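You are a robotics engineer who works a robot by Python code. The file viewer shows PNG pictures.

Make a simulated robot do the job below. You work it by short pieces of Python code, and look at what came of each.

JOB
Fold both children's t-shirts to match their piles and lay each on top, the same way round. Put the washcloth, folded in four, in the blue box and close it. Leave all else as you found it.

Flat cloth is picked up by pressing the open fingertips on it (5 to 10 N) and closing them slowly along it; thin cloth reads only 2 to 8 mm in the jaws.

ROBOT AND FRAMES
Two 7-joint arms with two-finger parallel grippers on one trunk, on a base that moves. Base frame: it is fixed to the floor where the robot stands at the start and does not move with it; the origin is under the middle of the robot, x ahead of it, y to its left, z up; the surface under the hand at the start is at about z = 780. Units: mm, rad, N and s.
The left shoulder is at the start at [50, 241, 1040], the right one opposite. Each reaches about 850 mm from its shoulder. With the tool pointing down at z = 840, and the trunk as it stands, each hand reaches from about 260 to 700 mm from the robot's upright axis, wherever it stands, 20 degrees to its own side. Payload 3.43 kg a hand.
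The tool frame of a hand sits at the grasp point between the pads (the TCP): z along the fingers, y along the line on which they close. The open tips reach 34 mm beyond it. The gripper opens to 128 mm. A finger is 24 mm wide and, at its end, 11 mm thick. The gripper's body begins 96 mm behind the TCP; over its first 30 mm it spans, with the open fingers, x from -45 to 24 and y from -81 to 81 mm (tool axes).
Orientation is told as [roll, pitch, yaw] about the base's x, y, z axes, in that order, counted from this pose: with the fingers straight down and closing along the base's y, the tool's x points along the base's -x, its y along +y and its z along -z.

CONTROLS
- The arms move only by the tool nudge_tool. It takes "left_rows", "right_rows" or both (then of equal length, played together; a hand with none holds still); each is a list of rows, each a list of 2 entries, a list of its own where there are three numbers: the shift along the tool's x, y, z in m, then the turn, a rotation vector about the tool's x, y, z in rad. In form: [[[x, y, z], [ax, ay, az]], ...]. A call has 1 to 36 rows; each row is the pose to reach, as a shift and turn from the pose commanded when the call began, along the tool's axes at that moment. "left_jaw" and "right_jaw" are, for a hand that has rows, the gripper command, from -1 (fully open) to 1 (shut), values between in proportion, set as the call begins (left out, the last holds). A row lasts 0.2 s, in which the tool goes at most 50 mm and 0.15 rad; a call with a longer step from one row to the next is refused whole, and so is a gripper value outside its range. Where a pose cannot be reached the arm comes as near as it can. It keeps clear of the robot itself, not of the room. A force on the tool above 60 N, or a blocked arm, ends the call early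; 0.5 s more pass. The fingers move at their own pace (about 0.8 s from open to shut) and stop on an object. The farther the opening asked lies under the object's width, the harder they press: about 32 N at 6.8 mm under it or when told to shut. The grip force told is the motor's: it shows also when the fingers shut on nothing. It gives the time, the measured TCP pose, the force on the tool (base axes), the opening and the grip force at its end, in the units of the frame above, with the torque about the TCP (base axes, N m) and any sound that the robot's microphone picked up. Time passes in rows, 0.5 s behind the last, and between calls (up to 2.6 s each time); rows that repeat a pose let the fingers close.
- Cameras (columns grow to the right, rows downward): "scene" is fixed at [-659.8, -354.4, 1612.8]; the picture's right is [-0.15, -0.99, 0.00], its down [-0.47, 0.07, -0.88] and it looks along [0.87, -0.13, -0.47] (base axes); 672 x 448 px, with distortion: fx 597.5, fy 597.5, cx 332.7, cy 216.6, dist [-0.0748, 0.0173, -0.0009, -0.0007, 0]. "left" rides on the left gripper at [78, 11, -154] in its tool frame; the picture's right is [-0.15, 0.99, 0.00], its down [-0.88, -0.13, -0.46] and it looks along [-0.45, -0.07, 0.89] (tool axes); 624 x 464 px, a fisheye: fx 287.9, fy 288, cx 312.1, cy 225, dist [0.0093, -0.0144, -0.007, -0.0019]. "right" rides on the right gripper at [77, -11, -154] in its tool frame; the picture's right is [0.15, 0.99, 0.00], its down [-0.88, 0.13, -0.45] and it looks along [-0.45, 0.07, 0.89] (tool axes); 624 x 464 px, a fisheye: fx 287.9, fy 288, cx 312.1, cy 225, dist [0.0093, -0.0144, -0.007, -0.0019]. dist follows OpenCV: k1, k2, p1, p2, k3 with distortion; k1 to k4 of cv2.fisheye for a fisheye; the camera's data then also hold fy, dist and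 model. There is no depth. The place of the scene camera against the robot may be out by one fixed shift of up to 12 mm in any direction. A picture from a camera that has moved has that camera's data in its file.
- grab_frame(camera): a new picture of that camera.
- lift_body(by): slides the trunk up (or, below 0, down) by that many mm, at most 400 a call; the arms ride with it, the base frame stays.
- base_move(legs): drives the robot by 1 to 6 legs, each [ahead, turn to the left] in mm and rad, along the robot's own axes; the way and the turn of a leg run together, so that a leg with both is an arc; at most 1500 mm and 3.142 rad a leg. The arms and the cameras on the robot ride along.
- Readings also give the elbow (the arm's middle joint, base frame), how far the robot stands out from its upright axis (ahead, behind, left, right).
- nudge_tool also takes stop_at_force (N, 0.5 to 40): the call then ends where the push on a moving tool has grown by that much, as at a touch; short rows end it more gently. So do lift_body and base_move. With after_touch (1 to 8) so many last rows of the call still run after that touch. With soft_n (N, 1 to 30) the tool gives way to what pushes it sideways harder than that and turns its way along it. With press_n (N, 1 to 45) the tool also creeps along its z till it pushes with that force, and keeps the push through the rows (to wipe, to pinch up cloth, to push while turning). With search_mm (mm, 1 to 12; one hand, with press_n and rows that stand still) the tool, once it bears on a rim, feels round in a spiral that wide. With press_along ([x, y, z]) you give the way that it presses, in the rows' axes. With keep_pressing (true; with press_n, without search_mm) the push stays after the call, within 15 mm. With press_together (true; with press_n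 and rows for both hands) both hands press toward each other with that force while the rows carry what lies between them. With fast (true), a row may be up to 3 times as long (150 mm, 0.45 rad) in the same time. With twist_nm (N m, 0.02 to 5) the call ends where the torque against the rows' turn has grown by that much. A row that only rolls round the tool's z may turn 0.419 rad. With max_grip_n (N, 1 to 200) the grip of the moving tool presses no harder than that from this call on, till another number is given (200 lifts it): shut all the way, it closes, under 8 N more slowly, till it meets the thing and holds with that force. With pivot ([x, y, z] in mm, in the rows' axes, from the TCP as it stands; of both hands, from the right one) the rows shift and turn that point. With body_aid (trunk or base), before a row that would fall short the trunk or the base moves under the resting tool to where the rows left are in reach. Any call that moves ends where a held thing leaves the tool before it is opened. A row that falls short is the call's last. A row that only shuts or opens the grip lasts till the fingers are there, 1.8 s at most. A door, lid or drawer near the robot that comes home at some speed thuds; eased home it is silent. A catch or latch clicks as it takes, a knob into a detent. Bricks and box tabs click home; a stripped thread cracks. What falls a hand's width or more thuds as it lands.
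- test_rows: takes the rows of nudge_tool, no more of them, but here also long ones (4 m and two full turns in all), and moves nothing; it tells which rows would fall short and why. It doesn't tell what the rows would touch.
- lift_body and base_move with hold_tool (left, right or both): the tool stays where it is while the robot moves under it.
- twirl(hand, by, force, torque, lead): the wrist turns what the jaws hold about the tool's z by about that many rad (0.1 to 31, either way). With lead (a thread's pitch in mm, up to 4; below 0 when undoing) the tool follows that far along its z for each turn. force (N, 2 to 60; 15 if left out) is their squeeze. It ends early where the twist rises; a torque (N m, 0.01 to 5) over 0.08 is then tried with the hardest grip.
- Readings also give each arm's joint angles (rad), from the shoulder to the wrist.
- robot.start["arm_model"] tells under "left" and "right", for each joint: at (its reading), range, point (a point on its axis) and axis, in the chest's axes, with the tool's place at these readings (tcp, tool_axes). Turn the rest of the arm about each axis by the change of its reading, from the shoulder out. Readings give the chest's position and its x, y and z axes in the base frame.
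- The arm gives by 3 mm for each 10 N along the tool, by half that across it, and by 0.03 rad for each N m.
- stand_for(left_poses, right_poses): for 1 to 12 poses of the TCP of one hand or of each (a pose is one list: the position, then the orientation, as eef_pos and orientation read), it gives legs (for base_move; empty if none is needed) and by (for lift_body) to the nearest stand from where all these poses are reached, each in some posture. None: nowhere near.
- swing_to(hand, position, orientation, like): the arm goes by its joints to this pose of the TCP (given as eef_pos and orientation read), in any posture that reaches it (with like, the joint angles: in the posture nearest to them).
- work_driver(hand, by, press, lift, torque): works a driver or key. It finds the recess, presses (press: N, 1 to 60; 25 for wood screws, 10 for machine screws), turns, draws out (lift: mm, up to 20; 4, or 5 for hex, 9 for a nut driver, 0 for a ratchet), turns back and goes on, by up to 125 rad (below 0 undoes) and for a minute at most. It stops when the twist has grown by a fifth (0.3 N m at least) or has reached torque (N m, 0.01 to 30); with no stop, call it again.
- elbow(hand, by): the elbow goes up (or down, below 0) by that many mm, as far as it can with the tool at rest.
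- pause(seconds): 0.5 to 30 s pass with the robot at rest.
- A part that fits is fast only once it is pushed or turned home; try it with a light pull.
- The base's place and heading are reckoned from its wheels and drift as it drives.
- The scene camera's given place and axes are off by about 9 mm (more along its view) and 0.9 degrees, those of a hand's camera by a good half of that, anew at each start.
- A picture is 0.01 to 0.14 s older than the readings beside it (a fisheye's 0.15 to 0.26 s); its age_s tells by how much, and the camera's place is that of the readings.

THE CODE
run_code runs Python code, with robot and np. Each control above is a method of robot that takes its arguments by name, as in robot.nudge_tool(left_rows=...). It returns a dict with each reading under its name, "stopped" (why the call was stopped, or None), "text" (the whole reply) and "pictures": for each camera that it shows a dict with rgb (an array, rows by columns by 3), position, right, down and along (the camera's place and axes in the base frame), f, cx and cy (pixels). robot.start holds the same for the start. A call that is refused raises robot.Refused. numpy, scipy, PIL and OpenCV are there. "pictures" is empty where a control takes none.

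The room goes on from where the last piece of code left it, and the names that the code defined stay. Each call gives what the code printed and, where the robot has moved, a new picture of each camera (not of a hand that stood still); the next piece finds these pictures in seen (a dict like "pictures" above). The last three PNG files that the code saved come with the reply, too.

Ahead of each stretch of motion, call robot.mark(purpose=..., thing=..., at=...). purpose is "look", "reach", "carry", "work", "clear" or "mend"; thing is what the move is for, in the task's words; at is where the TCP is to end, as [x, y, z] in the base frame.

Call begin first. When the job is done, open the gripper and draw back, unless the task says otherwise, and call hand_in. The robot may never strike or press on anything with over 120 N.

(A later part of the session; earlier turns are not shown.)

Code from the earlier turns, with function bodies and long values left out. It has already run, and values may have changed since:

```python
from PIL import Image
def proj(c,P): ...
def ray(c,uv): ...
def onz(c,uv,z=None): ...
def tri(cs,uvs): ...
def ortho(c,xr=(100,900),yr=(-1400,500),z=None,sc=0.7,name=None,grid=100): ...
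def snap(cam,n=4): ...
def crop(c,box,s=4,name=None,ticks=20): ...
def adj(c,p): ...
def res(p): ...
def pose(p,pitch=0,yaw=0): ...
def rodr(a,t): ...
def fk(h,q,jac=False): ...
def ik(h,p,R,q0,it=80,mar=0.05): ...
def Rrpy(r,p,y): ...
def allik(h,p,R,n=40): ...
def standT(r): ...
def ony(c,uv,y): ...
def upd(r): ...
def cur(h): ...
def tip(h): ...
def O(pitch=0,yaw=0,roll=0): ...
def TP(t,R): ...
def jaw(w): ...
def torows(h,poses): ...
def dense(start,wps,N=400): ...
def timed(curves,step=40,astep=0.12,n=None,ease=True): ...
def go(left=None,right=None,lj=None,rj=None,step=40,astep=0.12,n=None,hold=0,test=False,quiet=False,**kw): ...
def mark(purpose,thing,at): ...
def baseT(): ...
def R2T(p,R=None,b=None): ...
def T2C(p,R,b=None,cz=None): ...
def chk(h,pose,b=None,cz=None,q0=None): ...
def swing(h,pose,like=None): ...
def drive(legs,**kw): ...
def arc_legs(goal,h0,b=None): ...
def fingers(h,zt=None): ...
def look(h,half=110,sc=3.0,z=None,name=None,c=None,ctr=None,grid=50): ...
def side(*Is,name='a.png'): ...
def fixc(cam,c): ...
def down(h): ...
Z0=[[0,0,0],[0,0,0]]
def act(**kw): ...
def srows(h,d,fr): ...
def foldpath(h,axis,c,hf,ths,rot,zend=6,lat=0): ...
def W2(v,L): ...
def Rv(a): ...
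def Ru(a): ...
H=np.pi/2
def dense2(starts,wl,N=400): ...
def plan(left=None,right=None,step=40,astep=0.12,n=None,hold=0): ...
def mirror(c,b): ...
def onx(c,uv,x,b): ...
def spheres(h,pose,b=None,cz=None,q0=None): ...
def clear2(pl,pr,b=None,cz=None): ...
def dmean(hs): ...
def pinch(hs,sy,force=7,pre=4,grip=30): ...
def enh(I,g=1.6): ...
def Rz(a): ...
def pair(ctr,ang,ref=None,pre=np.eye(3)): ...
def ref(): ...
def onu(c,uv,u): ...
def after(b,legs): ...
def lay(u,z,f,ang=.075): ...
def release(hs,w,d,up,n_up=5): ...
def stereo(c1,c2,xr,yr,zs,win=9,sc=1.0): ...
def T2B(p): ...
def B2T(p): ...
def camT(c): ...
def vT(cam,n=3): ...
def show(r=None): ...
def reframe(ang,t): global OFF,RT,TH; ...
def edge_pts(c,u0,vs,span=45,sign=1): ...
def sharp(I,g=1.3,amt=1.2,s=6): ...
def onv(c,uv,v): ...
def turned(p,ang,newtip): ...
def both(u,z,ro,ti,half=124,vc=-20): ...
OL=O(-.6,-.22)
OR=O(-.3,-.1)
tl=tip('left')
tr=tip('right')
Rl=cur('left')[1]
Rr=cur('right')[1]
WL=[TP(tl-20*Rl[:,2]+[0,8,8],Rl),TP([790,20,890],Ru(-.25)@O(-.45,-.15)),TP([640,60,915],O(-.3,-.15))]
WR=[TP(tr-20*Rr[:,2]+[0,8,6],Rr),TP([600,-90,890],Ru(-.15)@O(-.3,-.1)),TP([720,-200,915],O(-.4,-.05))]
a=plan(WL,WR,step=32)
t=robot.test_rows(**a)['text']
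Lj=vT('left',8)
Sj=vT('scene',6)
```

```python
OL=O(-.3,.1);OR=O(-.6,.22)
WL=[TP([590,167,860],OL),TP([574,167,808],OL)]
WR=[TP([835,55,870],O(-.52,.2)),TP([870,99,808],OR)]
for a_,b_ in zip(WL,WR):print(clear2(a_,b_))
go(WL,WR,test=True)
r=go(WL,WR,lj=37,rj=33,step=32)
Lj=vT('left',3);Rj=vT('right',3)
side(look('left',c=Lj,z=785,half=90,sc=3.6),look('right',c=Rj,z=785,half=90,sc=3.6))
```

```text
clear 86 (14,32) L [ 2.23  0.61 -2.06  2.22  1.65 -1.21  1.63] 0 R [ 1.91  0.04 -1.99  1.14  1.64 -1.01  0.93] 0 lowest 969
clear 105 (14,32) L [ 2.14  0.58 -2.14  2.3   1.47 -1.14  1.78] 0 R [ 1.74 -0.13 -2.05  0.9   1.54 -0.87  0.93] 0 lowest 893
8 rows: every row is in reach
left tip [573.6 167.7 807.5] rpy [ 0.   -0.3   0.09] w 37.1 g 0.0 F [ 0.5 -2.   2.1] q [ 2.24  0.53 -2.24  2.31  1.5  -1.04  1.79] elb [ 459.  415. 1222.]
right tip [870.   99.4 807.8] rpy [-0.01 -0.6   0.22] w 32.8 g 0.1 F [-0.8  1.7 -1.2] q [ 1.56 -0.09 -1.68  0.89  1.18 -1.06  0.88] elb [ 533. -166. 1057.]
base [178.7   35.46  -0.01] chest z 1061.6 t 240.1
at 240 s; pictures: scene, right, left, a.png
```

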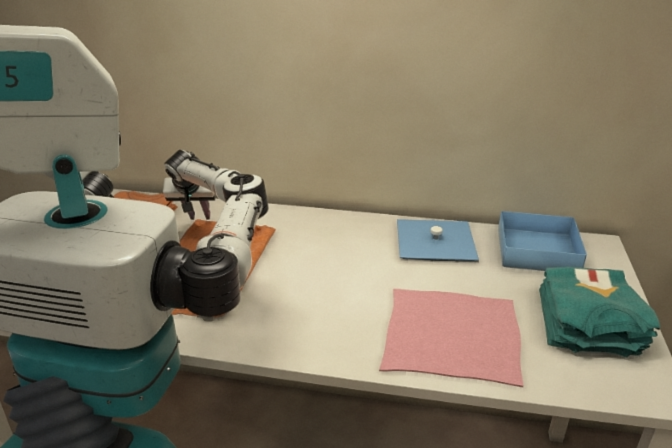

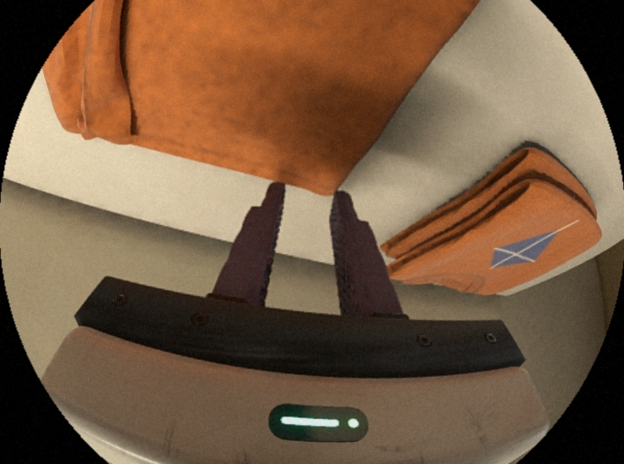

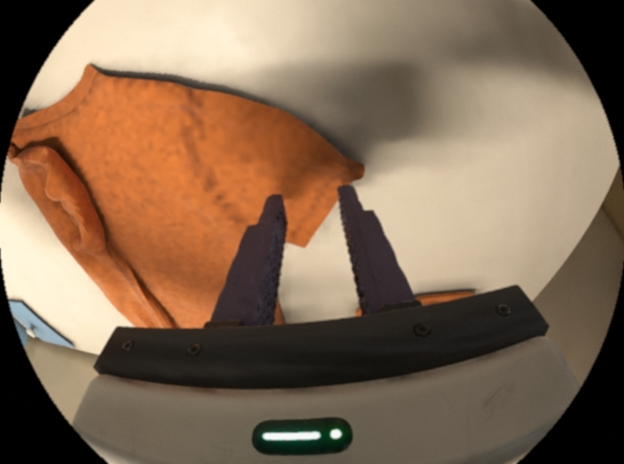

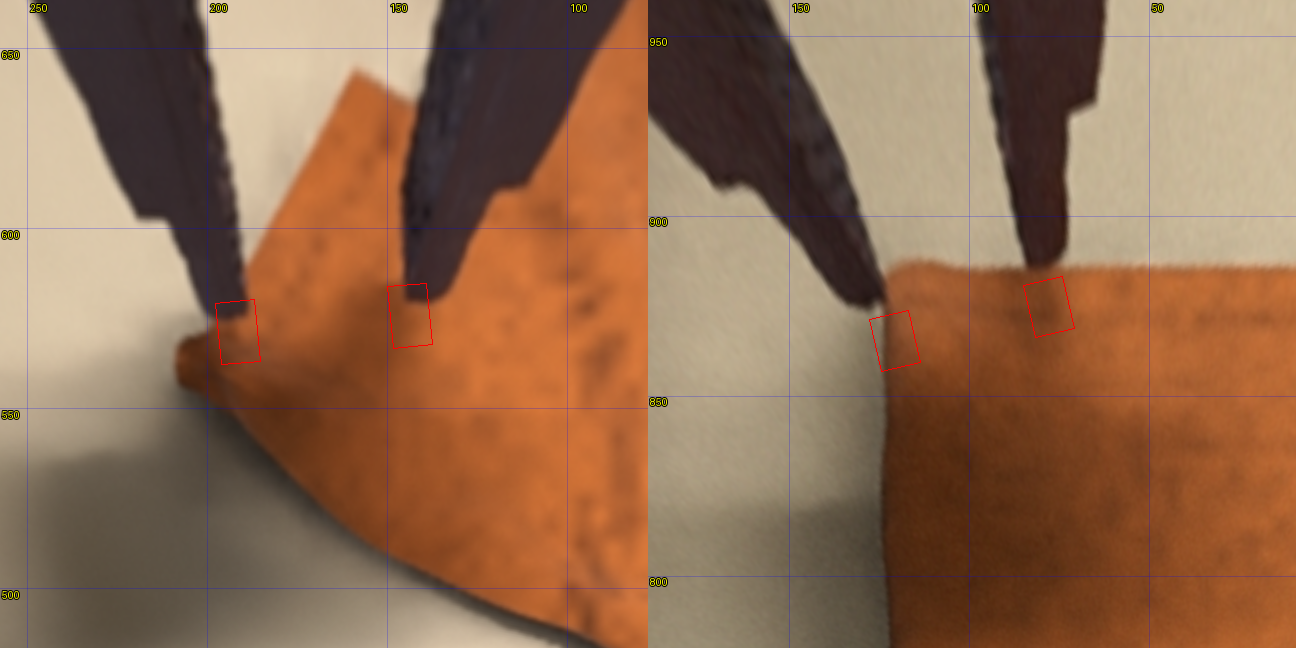

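```python
r=go([TP([572,166,786],OL)],[TP([872,107,789.5],OR)],n=3,quiet=True)
r=pinch(['left','right'],[-13,-11],force=9)
```

```text
pressed [('left', 784.9, 8.6), ('right', 787.8, 9.1)]
left tip [572.8 152.1 784.9] rpy [-0.  -0.3  0.1] w 2.7 g 20.9 F [ 0.7  1.5 10.9] q [ 2.11  0.49 -2.2   2.28  1.41 -1.08  1.87] elb [ 481.  402. 1197.]
right tip [875.9  97.2 787.9] rpy [ 0.   -0.61  0.22] w 4.3 g 4.5 F [-1.6  0.7  7.5] q [ 1.52 -0.09 -1.69  0.86  1.15 -1.01  0.87] elb [ 533. -165. 1043.]
base [178.7   35.46  -0.01] chest z 1062.0 t 243.4
at 244 s; pictures: scene, right, left
```

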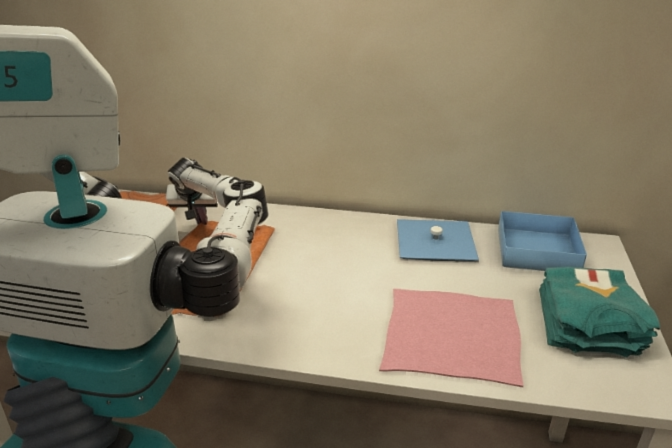

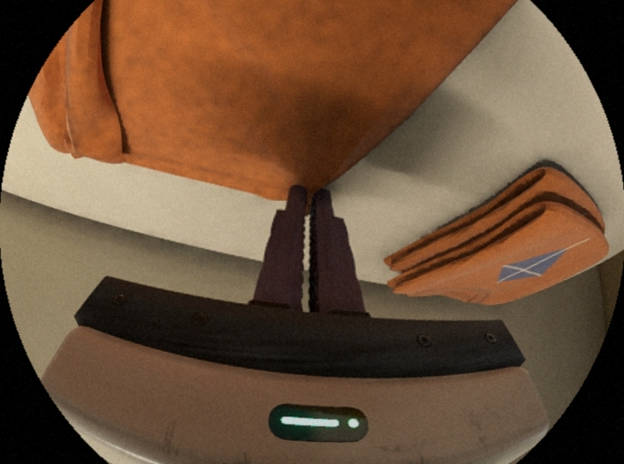

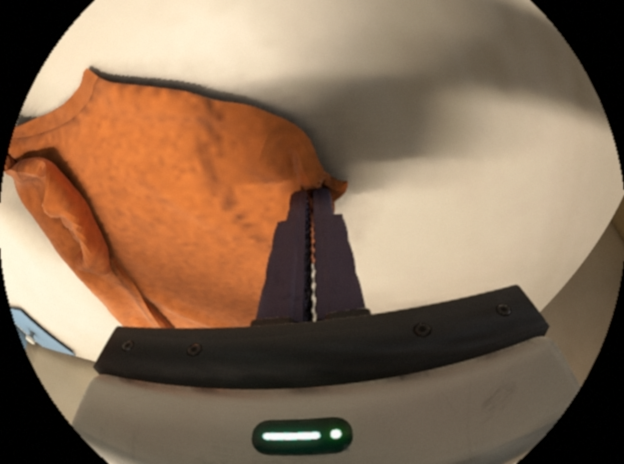

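```python
WL=[TP([573,143,822],Ru(.06)@OL),TP([573,105,858],Ru(.14)@OL),TP([573,54,870],Ru(.24)@OL),TP([573,2,852],Ru(.31)@OL),TP([573,-32,822],Ru(.35)@OL)]
WR=[TP([875,93,803],Ru(.1)@OR),TP([875,76,819],Ru(.22)@OR),TP([875,54,824],Ru(.35)@OR),TP([875,30,818],Ru(.48)@OR),TP([875,12,808],Ru(.58)@OR)]
print(clear2(WL[-1],WR[-1]))
a=plan(WL,WR,step=20);t=robot.test_rows(**a)['text'];print(t)
if t.startswith('every'):
    mark('work','orange t-shirt',WL[-1][0])
    r=act(**a,left_jaw=1,right_jaw=1)
    Lj=vT('left',3);Rj=vT('right',3)
    side(ortho(Lj,xr=(420,930),yr=(-180,180),sc=1.6,z=789,grid=50),ortho(Rj,xr=(420,930),yr=(-180,180),sc=1.6,z=789,grid=50))
```

```text
clear 54 (16,39) L [ 2.03 -0.35 -1.95  1.46  1.83 -1.52  1.73] 0 R [ 1.58  0.46 -1.88  1.28  1.66 -0.38  0.77] 0 lowest 842
every row is in reach
left tip [573.5 -31.  817.9] rpy [ 0.36 -0.31 -0.01] w 2.7 g 20.6 F [ 2.  -1.1  2.4] q [ 1.85 -0.29 -1.82  1.48  1.63 -1.69  1.77] elb [ 513.  163. 1138.]
right tip [875.4  11.1 801.9] rpy [ 0.71 -0.6  -0.19] w 3.9 g 3.2 F [1.  1.8 0. ] q [ 1.32  0.47 -1.46  1.26  1.4  -0.62  0.72] elb [ 501. -334.  995.]
base [178.7   35.46  -0.01] chest z 1062.3 t 247.7
at 248 s; pictures: scene, right, left, a.png
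```

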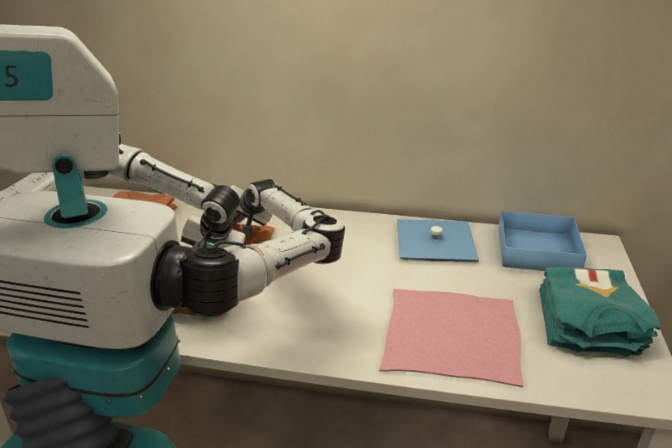

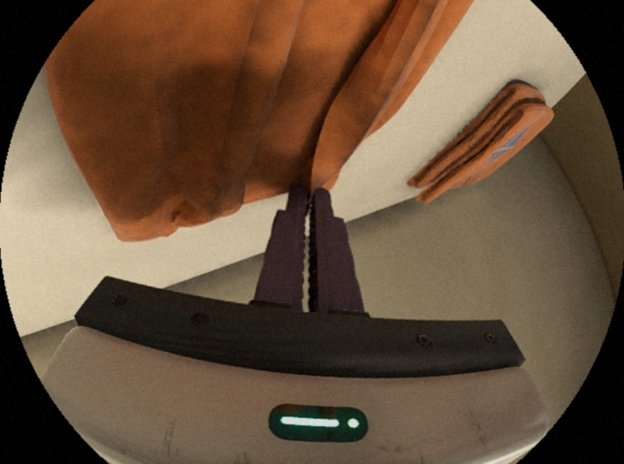

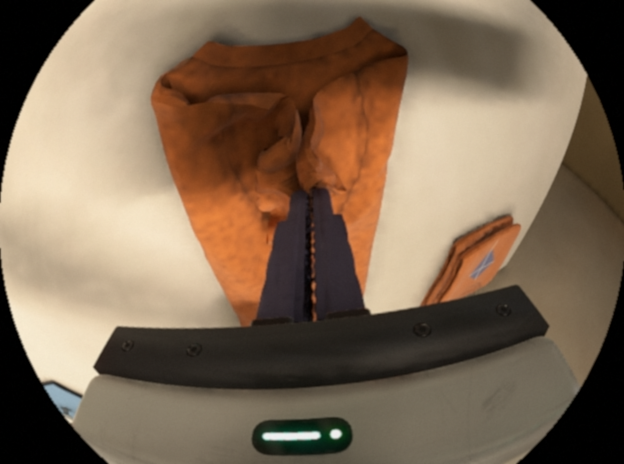

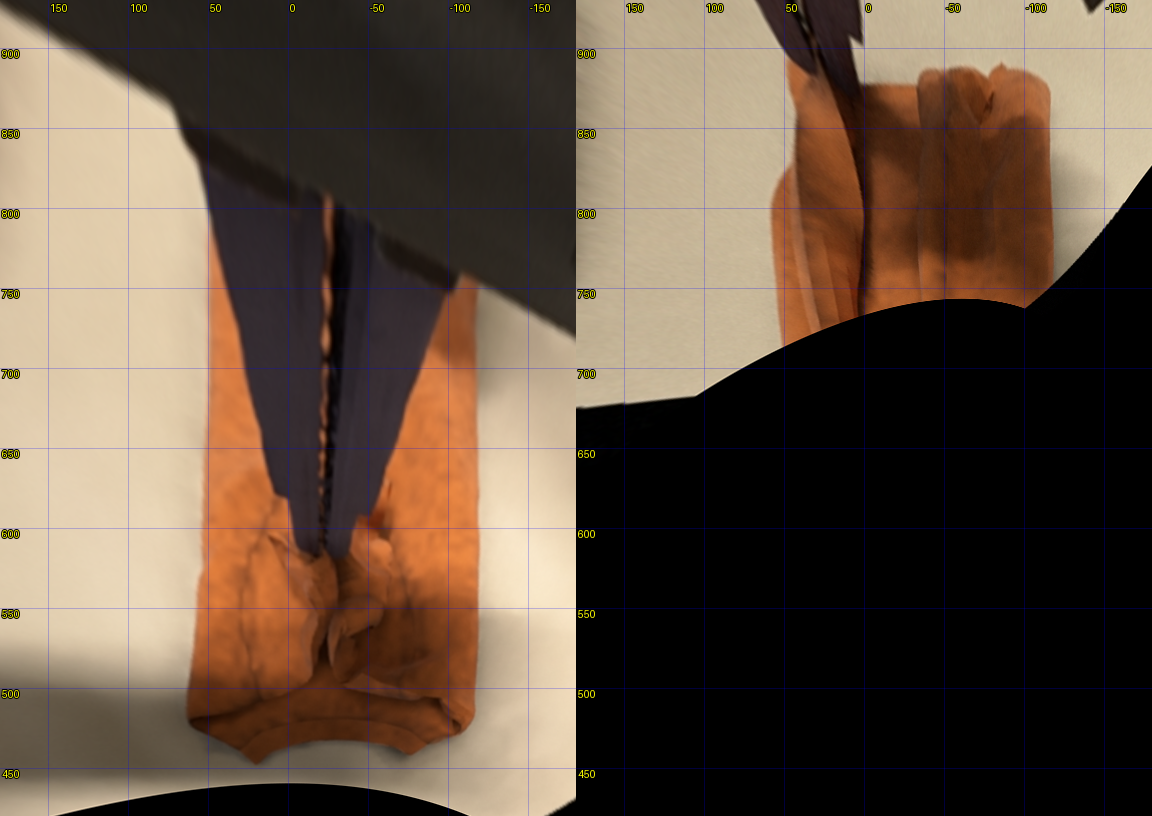

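```python
import inspect
cs=vT('scene');cl=vT('left');cr=vT('right')
Image.fromarray(cs['rgb']).resize((1344,896),Image.LANCZOS).save('s.png')
side(Image.fromarray(cl['rgb']),Image.fromarray(cr['rgb']),name='b.png')
side(ortho(cl,(400,950),(-250,200),z=785,sc=1.5,grid=50),ortho(cr,(400,950),(-250,200),z=785,sc=1.5,grid=50))
print(tip('left'),tip('right'),baseT())
```

```text
[573.53 -31.04 817.94] [875.39  11.07 801.89] [178.7   35.46  -0.01]
at 248 s; pictures: s.png, b.png, a.png
```

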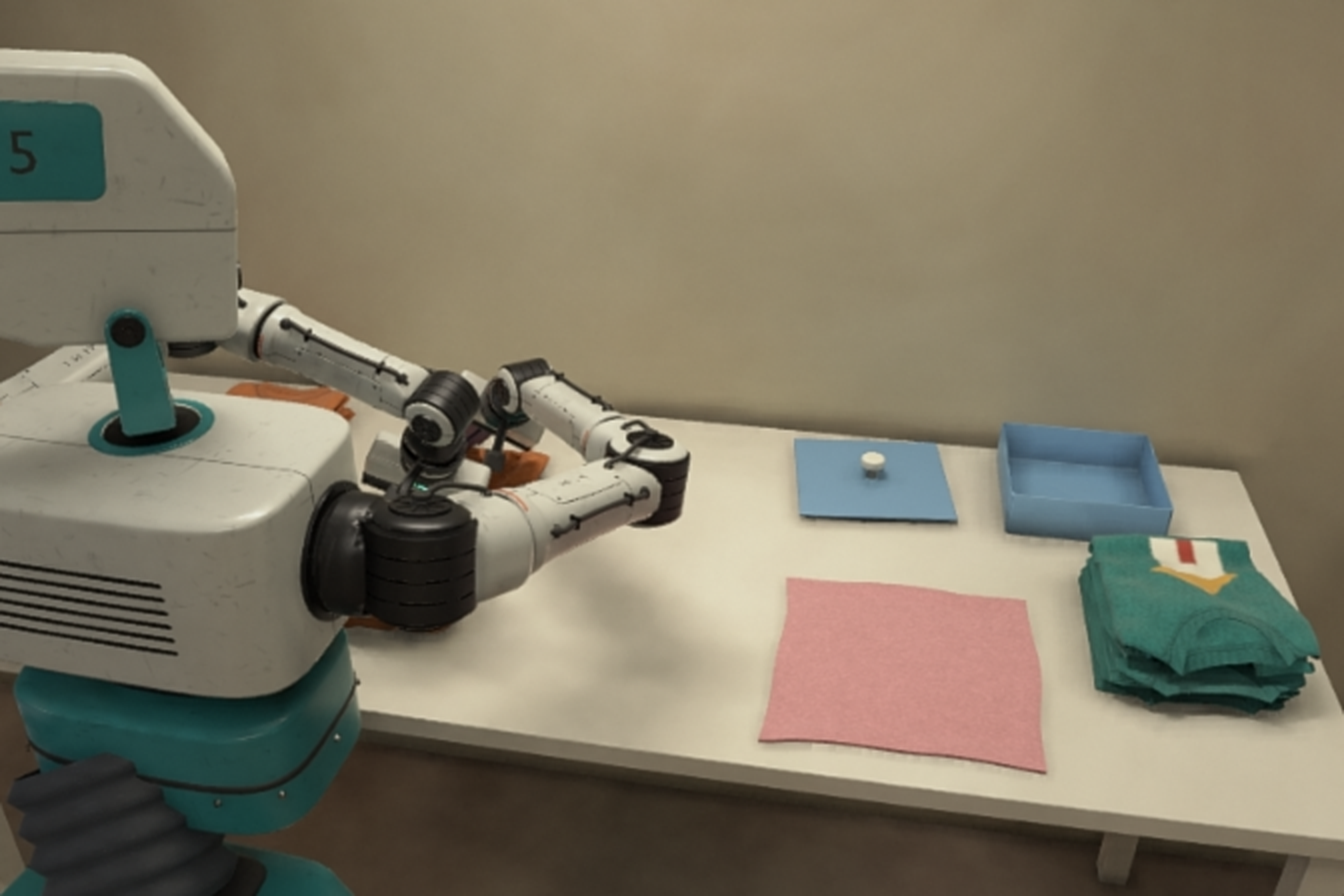

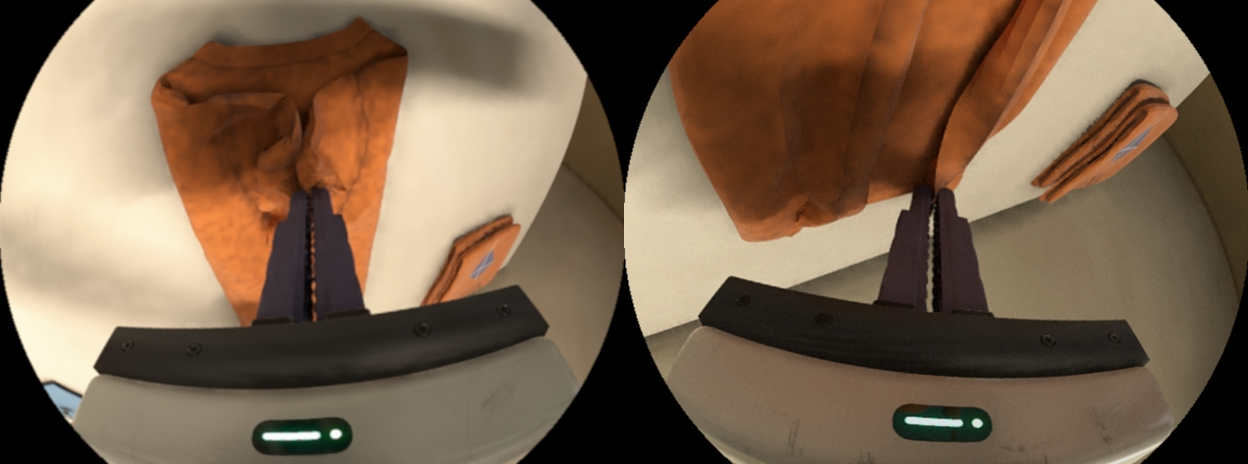

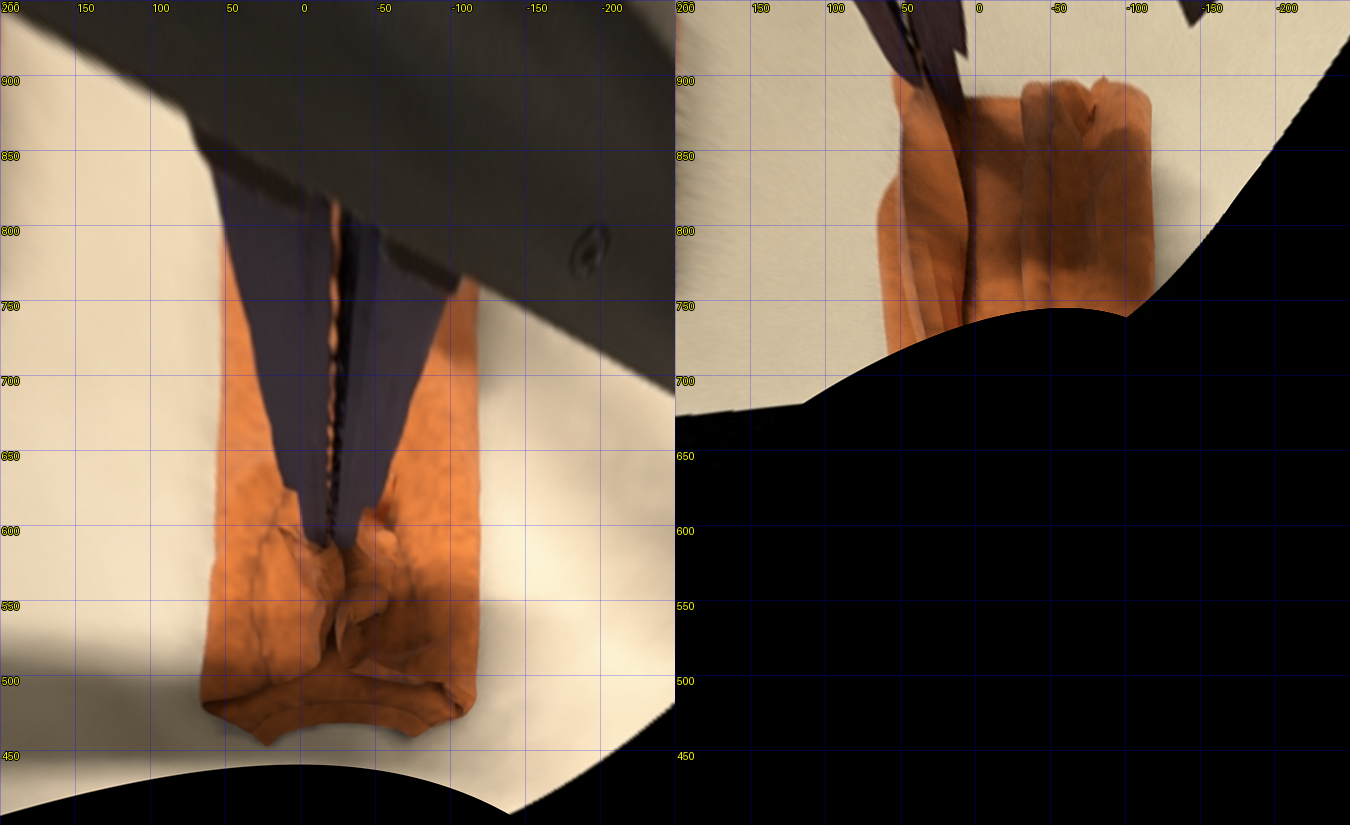

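```python
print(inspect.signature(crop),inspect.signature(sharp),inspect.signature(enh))
I=Image.fromarray(cr['rgb']).crop((200,0,500,230)).resize((1200,920),Image.LANCZOS)
from PIL import ImageOps
ImageOps.autocontrast(I).save('a.png')
```

```text
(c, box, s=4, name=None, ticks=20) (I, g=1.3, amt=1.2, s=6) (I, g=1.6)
at 248 s; pictures: a.png
```

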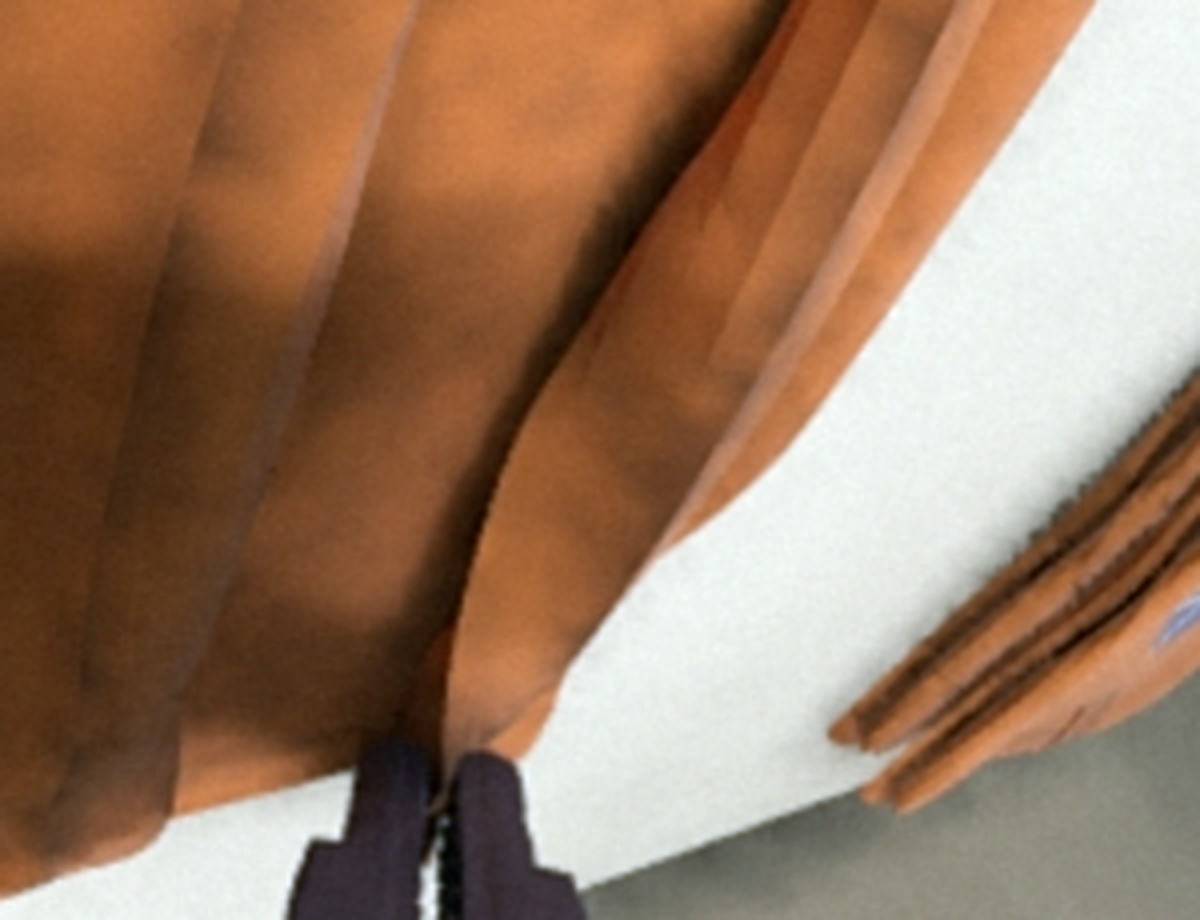

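```python
mark('work','orange t-shirt: fold the left side in',(875,0,798))
go(right=[TP((875,0,798),cur('right')[1])],n=2,quiet=True)
mark('clear','orange t-shirt',(560,0,930))
zl=cur('left')[1][:,2];zr=cur('right')[1][:,2]
tl,tr=tip('left'),tip('right')
up={'left':[TP(tl-zl*45,cur('left')[1]),TP((560,10,930),O(-.25,-.5))],
    'right':[TP(tr-zr*45,cur('right')[1]),TP((770,-70,920),O(-.4,.55))]}
for h in up: print(chk(h,up[h][-1]))
print(clear2(up['left'][-1],up['right'][-1]))
r=release(['left','right'],32,(0,-2,0),up)
cl=vT('left');cr=vT('right')
side(Image.fromarray(cl['rgb']),Image.fromarray(cr['rgb']),name='b.png')
side(ortho(cl,(400,950),(-250,200),z=785,sc=1.5,grid=50),ortho(cr,(400,950),(-250,200),z=785,sc=1.5,grid=50))
```

```text
(array([ 2.21,  0.28, -1.76,  1.93,  1.92, -1.25,  1.11]), np.float64(0.0), np.float64(0.0), array([296., 307., 178.]))
(array([ 2.01,  0.52, -1.88,  1.5 ,  1.81, -1.15,  0.38]), np.float64(0.0), np.float64(0.0), array([ 305., -378.,  113.]))
clear 104 (23,31) L [ 2.21  0.28 -1.76  1.93  1.92 -1.25  1.11] 0 R [ 2.01  0.52 -1.88  1.5   1.81 -1.15  0.38] 0 lowest 1032
left tip [559.2   9.7 930. ] rpy [ 0.   -0.25 -0.5 ] w 31.6 g 0.0 F [ 0.5 -2.1  1.9] q [ 1.84  0.28 -1.4   1.95  1.67 -1.61  1.2 ] elb [ 525.  338. 1147.]
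right tip [769.9 -70.3 920.1] rpy [ 0.   -0.4   0.54] w 32.0 g 0.2 F [-0.7  0.2  0.2] q [ 1.75  0.55 -1.5   1.5   1.56 -1.37  0.42] elb [ 494. -356. 1114.]
base [178.7   35.46  -0.01] chest z 1062.2 t 252.6
at 253 s; pictures: scene, right, left, b.png, a.png
```

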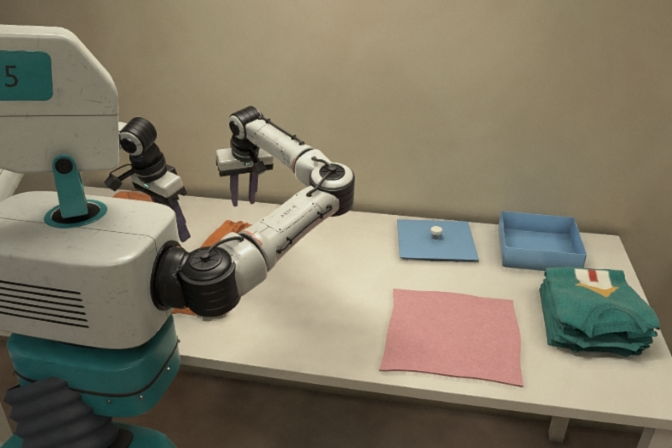

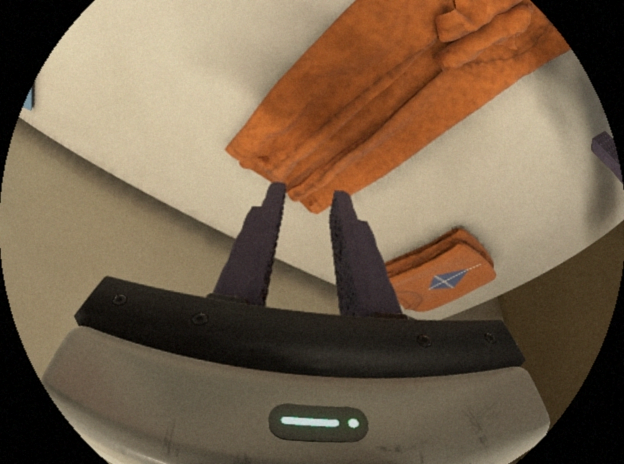

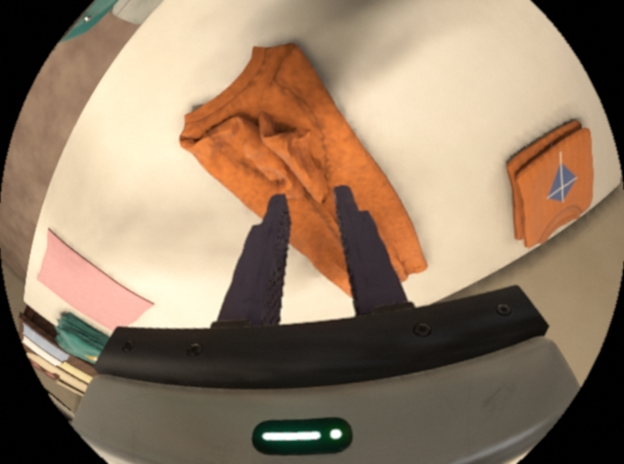

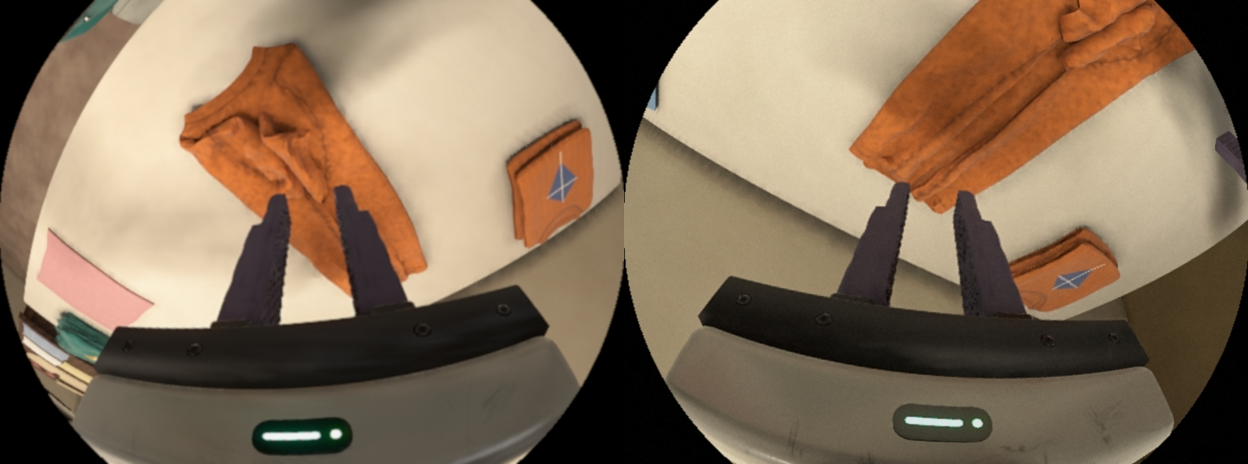

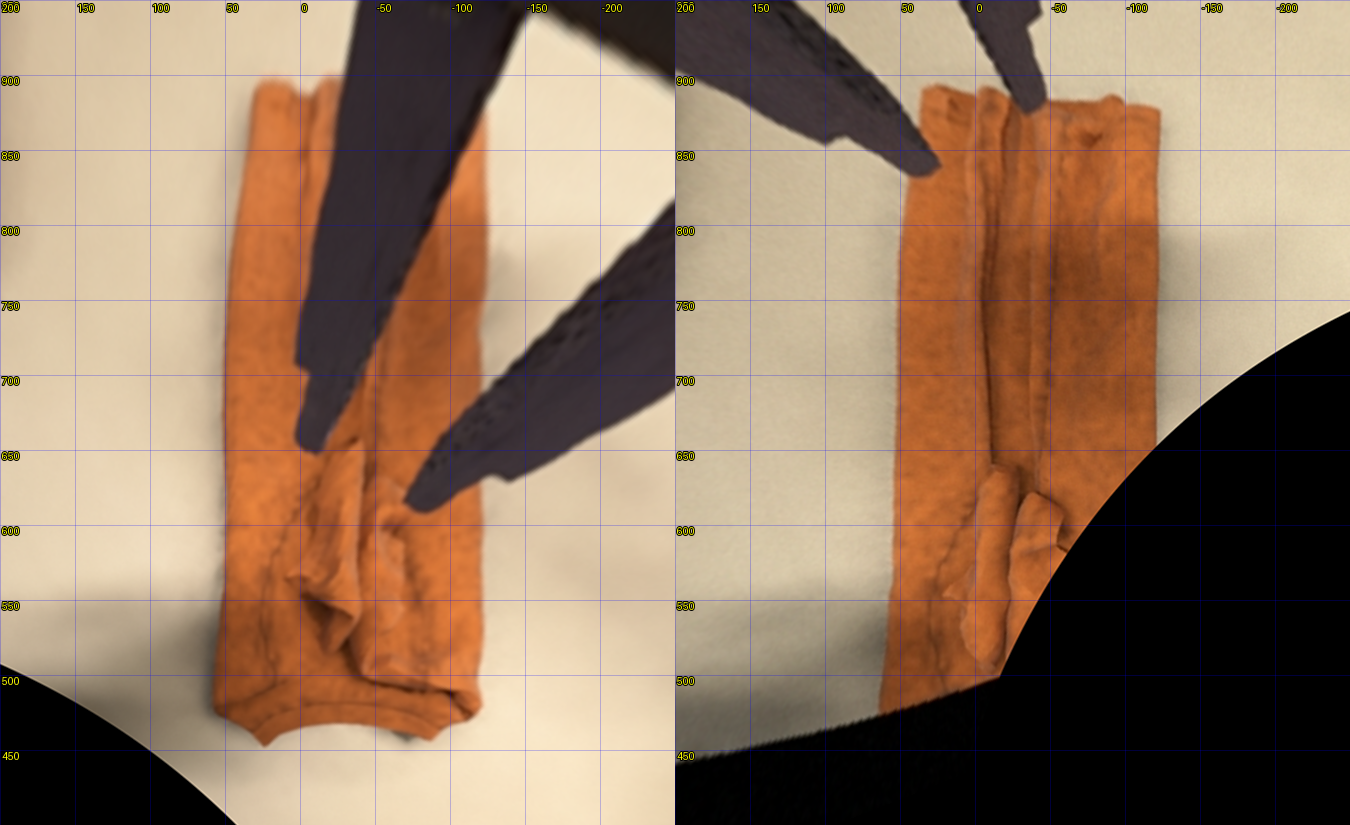

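```python
RL=O(-.18,-H);RR=O(-.18,H)
PL=TP((491,38,790),RL);PR=TP((491,-100,790),RR)
print(clear2(PL,PR))
for u,z,rl in [(560,900,-.1),(670,920,0),(780,860,.3),(820,815,.45)]:
    print(u,clear2(TP((u,38,z),Rv(rl)@RL),TP((u,-100,z),Rv(rl)@RR)))
print((Rv(.4)@RL)[:,2])
go(left=[TP((500,38,880),O(-.2,-1.35)),TP((491,38,820),RL)],right=[TP((540,-105,890),O(-.25,1.35)),TP((491,-100,820),RR)],test=True)
```

```text
clear 97 (14,29) L [ 1.87  0.39 -1.88  2.17  1.67 -1.08  0.17] 0 R [ 1.91  0.86 -1.97  2.35  1.67 -1.15 -0.16] 0 lowest 913
560 clear 97 (14,29) L [ 2.04  0.43 -1.72  1.97  1.89 -1.27 -0.06] 0 R [ 2.08  0.84 -1.79  2.13  1.91 -1.34 -0.34] 0 lowest 1016
670 clear 97 (14,29) L [ 1.93  0.3  -1.69  1.4   1.99 -1.46 -0.47] 0 R [ 1.95  0.61 -1.73  1.54  1.99 -1.5  -0.67] 0 lowest 1043
780 clear 97 (14,29) L [ 1.67 -0.24 -1.74  0.08  2.08 -1.83 -1.15] 42 R [ 1.7   0.08 -1.75  0.38  2.05 -1.82 -1.22] 23 lowest 958
820 clear 97 (14,29) L [ 1.62 -0.05 -1.74  0.41  2.16 -1.72 -1.02] 92 R [ 1.6  -0.06 -1.76  0.08  2.08 -1.91 -1.34] 89 lowest 896
[-0.38 -0.18 -0.91]
12 rows: every row is in reach
at 253 s; pictures: scene
```

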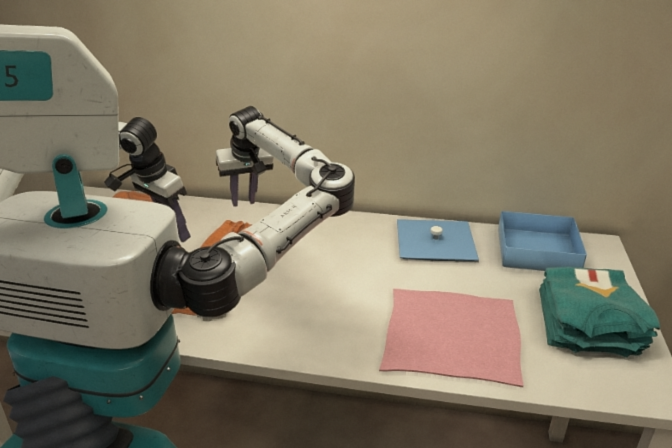

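```python
mark('reach','orange t-shirt: shoulder corners',(491,-31,815))
go(left=[TP((505,36,890),O(-.2,-1.3)),TP((491,38,815),RL)],right=[TP((545,-102,890),O(-.25,1.3)),TP((491,-100,815),RR)],lj=54,rj=54)
side(look('left',90,3.6,z=784),look('right',90,3.6,z=784))
```

```text
left tip [490.   38.3 815.9] rpy [-0.   -0.18 -1.57] w 53.8 g 0.0 F [ 1.  -1.6  3.2] q [ 1.55  0.45 -1.48  2.17  1.57 -1.47  0.18] elb [ 523.  385. 1056.]
right tip [ 491.  -101.6  814.2] rpy [ 0.   -0.17  1.57] w 54.2 g 0.0 F [0.7 0.4 0.7] q [ 1.61  0.9  -1.54  2.35  1.66 -1.43 -0.14] elb [ 429. -443. 1071.]
base [178.7   35.46  -0.01] chest z 1061.1 t 255.4
at 255 s; pictures: scene, right, left, a.png
```

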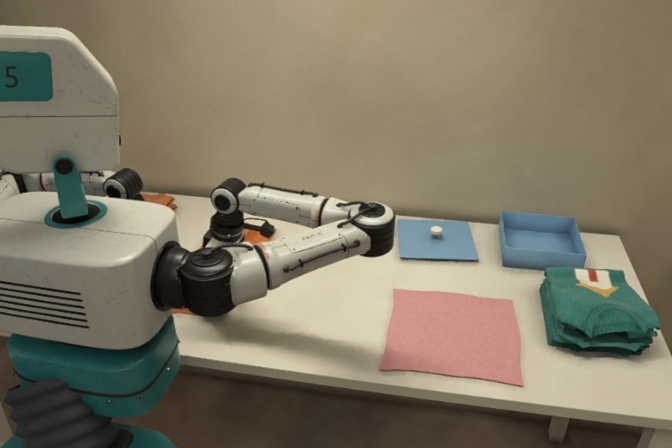

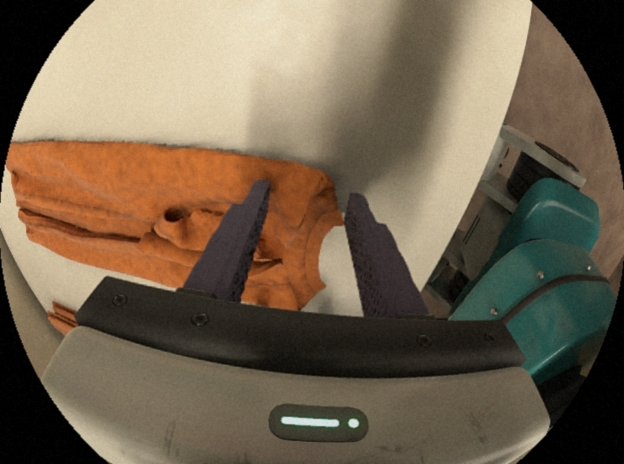

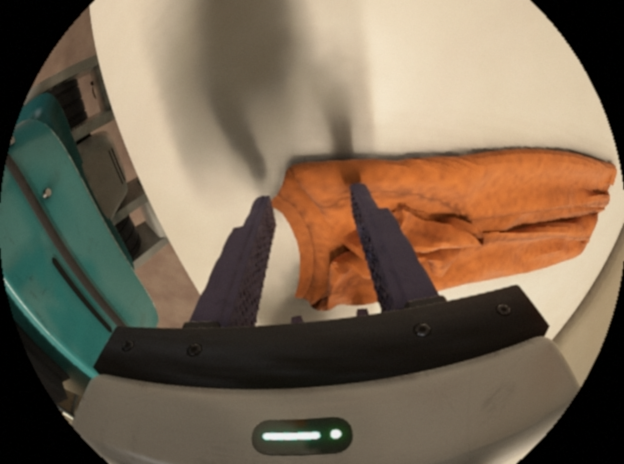

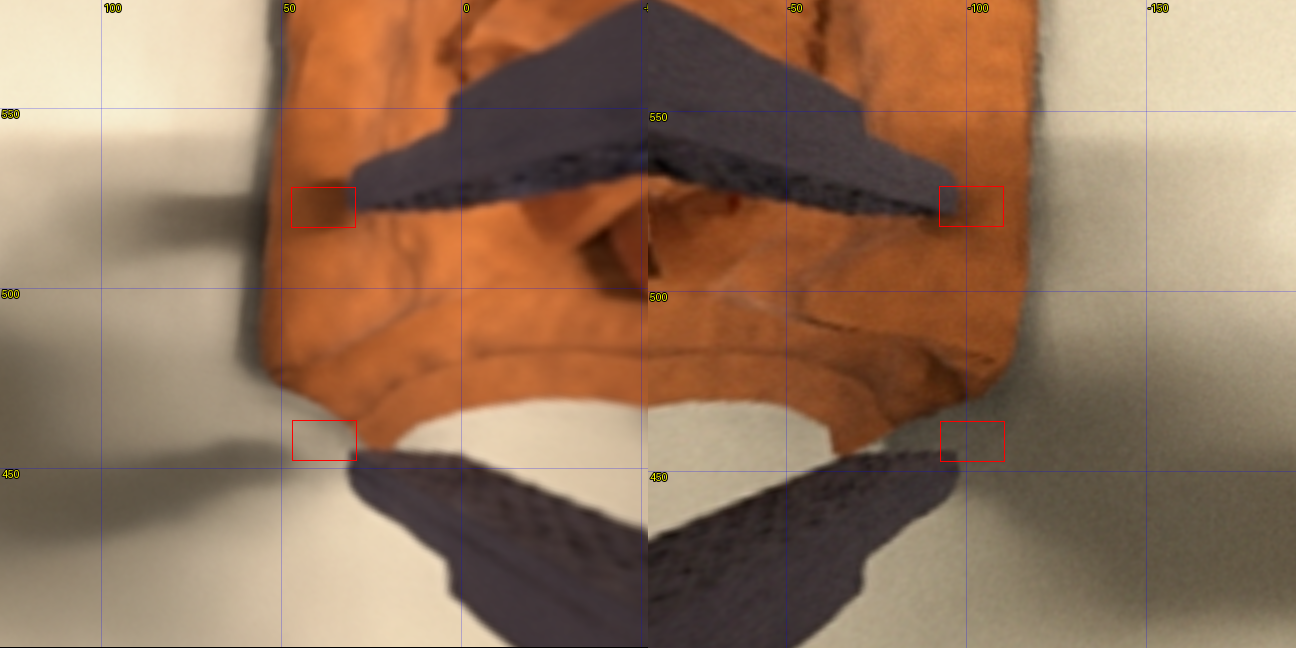

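```python
RL2=Rv(-.05)@O(-.15,-H);RR2=Rv(-.05)@O(-.15,H)
mark('reach','orange t-shirt: shoulder corners',(494,-31,786))
go(left=[TP((493,34,789),RL2)],right=[TP((494,-97,789),RR2)],n=3,quiet=True)
mark('work','orange t-shirt: pinch the shoulders',(506,-31,784))
r=pinch(['left','right'],[13,-13],force=10)
side(look('left',90,3.6,z=784),look('right',90,3.6,z=784))
```

```text
pressed [('left', 783.7, 5.1), ('right', 783.3, 10.8)]
left tip [508.1  33.6 784.8] rpy [ 0.06 -0.15 -1.58] w 8.2 g 11.4 F [ 1.8 -0.2 12.6] q [ 1.51  0.4  -1.55  2.13  1.45 -1.46  0.17] elb [ 528.  372. 1045.]
right tip [509.8 -95.9 784.3] rpy [-0.07 -0.15  1.58] w 8.2 g 9.6 F [1.6 0.6 9.1] q [ 1.55  0.86 -1.59  2.33  1.49 -1.4  -0.11] elb [ 440. -433. 1057.]
base [178.7   35.46  -0.01] chest z 1061.2 t 259.3
at 260 s; pictures: scene, right, left, a.png
```

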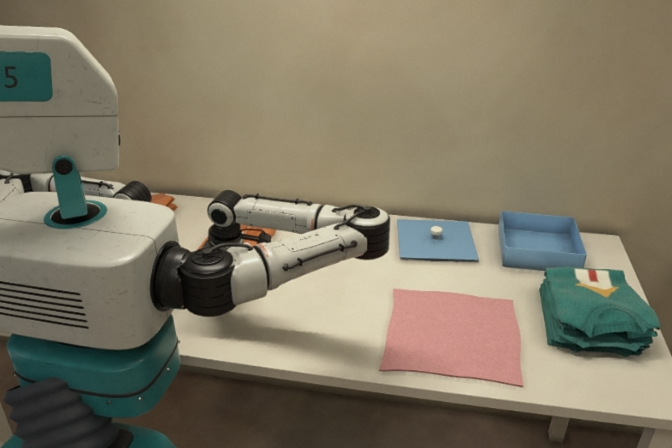

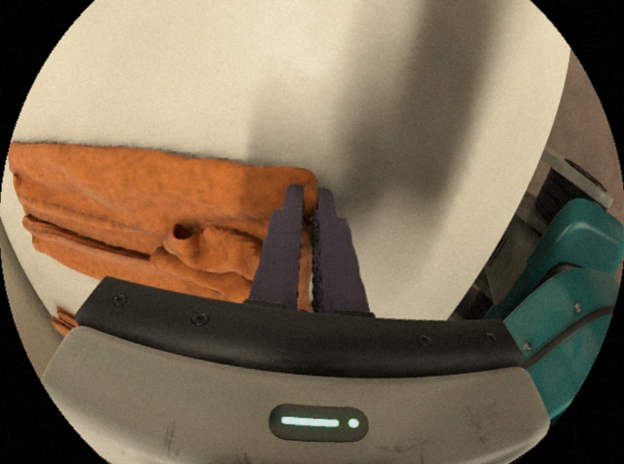

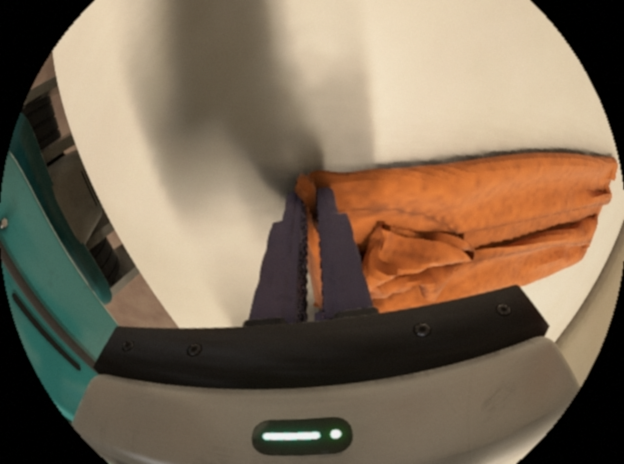

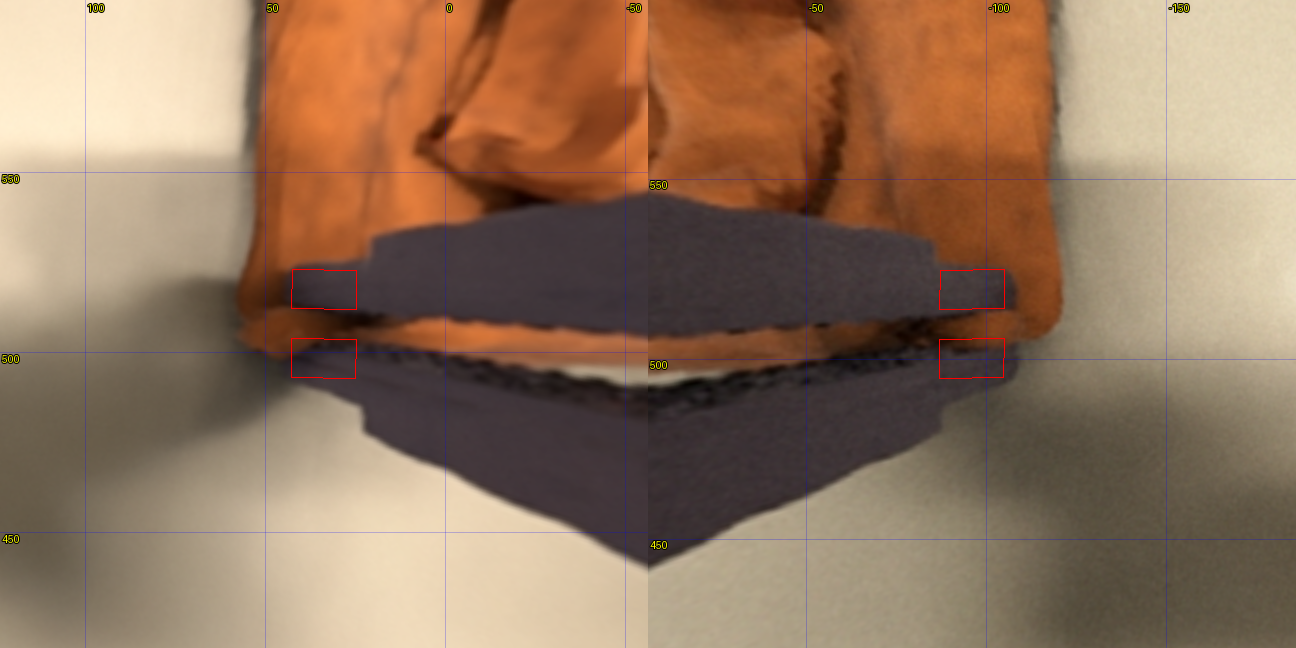

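```python
wl=[];wr=[]
for u,z,a in [(520,830,-.03),(575,890,0),(665,912,0),(745,888,-.04),(795,845,-.08),(810,822,-.1)]:
    wl.append(TP((u,31-(u-508)*.012,z),Rv(a)@O(-.15,-H)));wr.append(TP((u+1,-98-(u-508)*.012,z),Rv(a)@O(-.15,H)))
print(clear2(wl[-1],wr[-1]))
go(left=wl,right=wr,step=30,test=True)
```

```text
clear 79 (14,29) L [ 1.69 -0.03 -1.79  0.66  1.87 -1.36 -0.9 ] 0 R [ 1.72  0.31 -1.81  0.93  1.87 -1.34 -1.02] 0 lowest 939
16 rows: every row is in reach
at 260 s; pictures: scene
```

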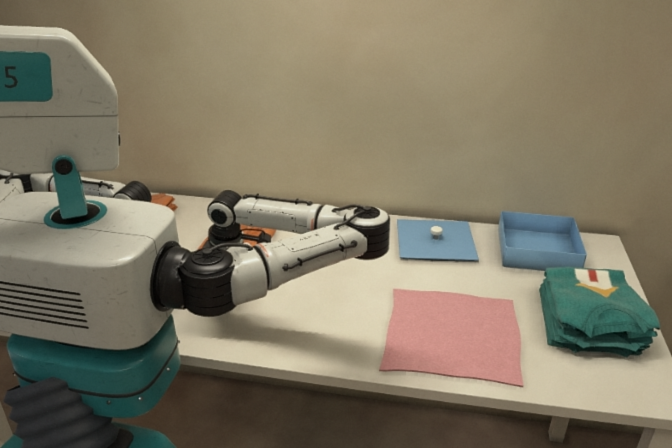

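```python
mark('work','orange t-shirt: fold in half',(810,-37,822))
go(left=wl,right=wr,step=30)
cl=vT('left');cr=vT('right')
side(ortho(cl,(600,950),(-180,110),z=790,sc=2.2,grid=50),ortho(cr,(600,950),(-180,110),z=790,sc=2.2,grid=50))
```

```text
left tip [808.5  29.4 814.9] rpy [ 0.09 -0.15 -1.58] w 6.2 g 6.5 F [-1.2 -1.8  0.3] q [ 1.56 -0.01 -1.45  0.68  1.52 -1.48 -0.87] elb [ 542.  247. 1062.]
right tip [ 809.9 -101.4  813.6] rpy [-0.09 -0.15  1.59] w 6.2 g 7.2 F [-1.3  0.1  0.9] q [ 1.58  0.31 -1.52  0.91  1.62 -1.46 -1.  ] elb [ 525. -290. 1065.]
base [178.61  35.43  -0.01] chest z 1061.7 t 263.5
at 263 s; pictures: scene, right, left, a.png
```

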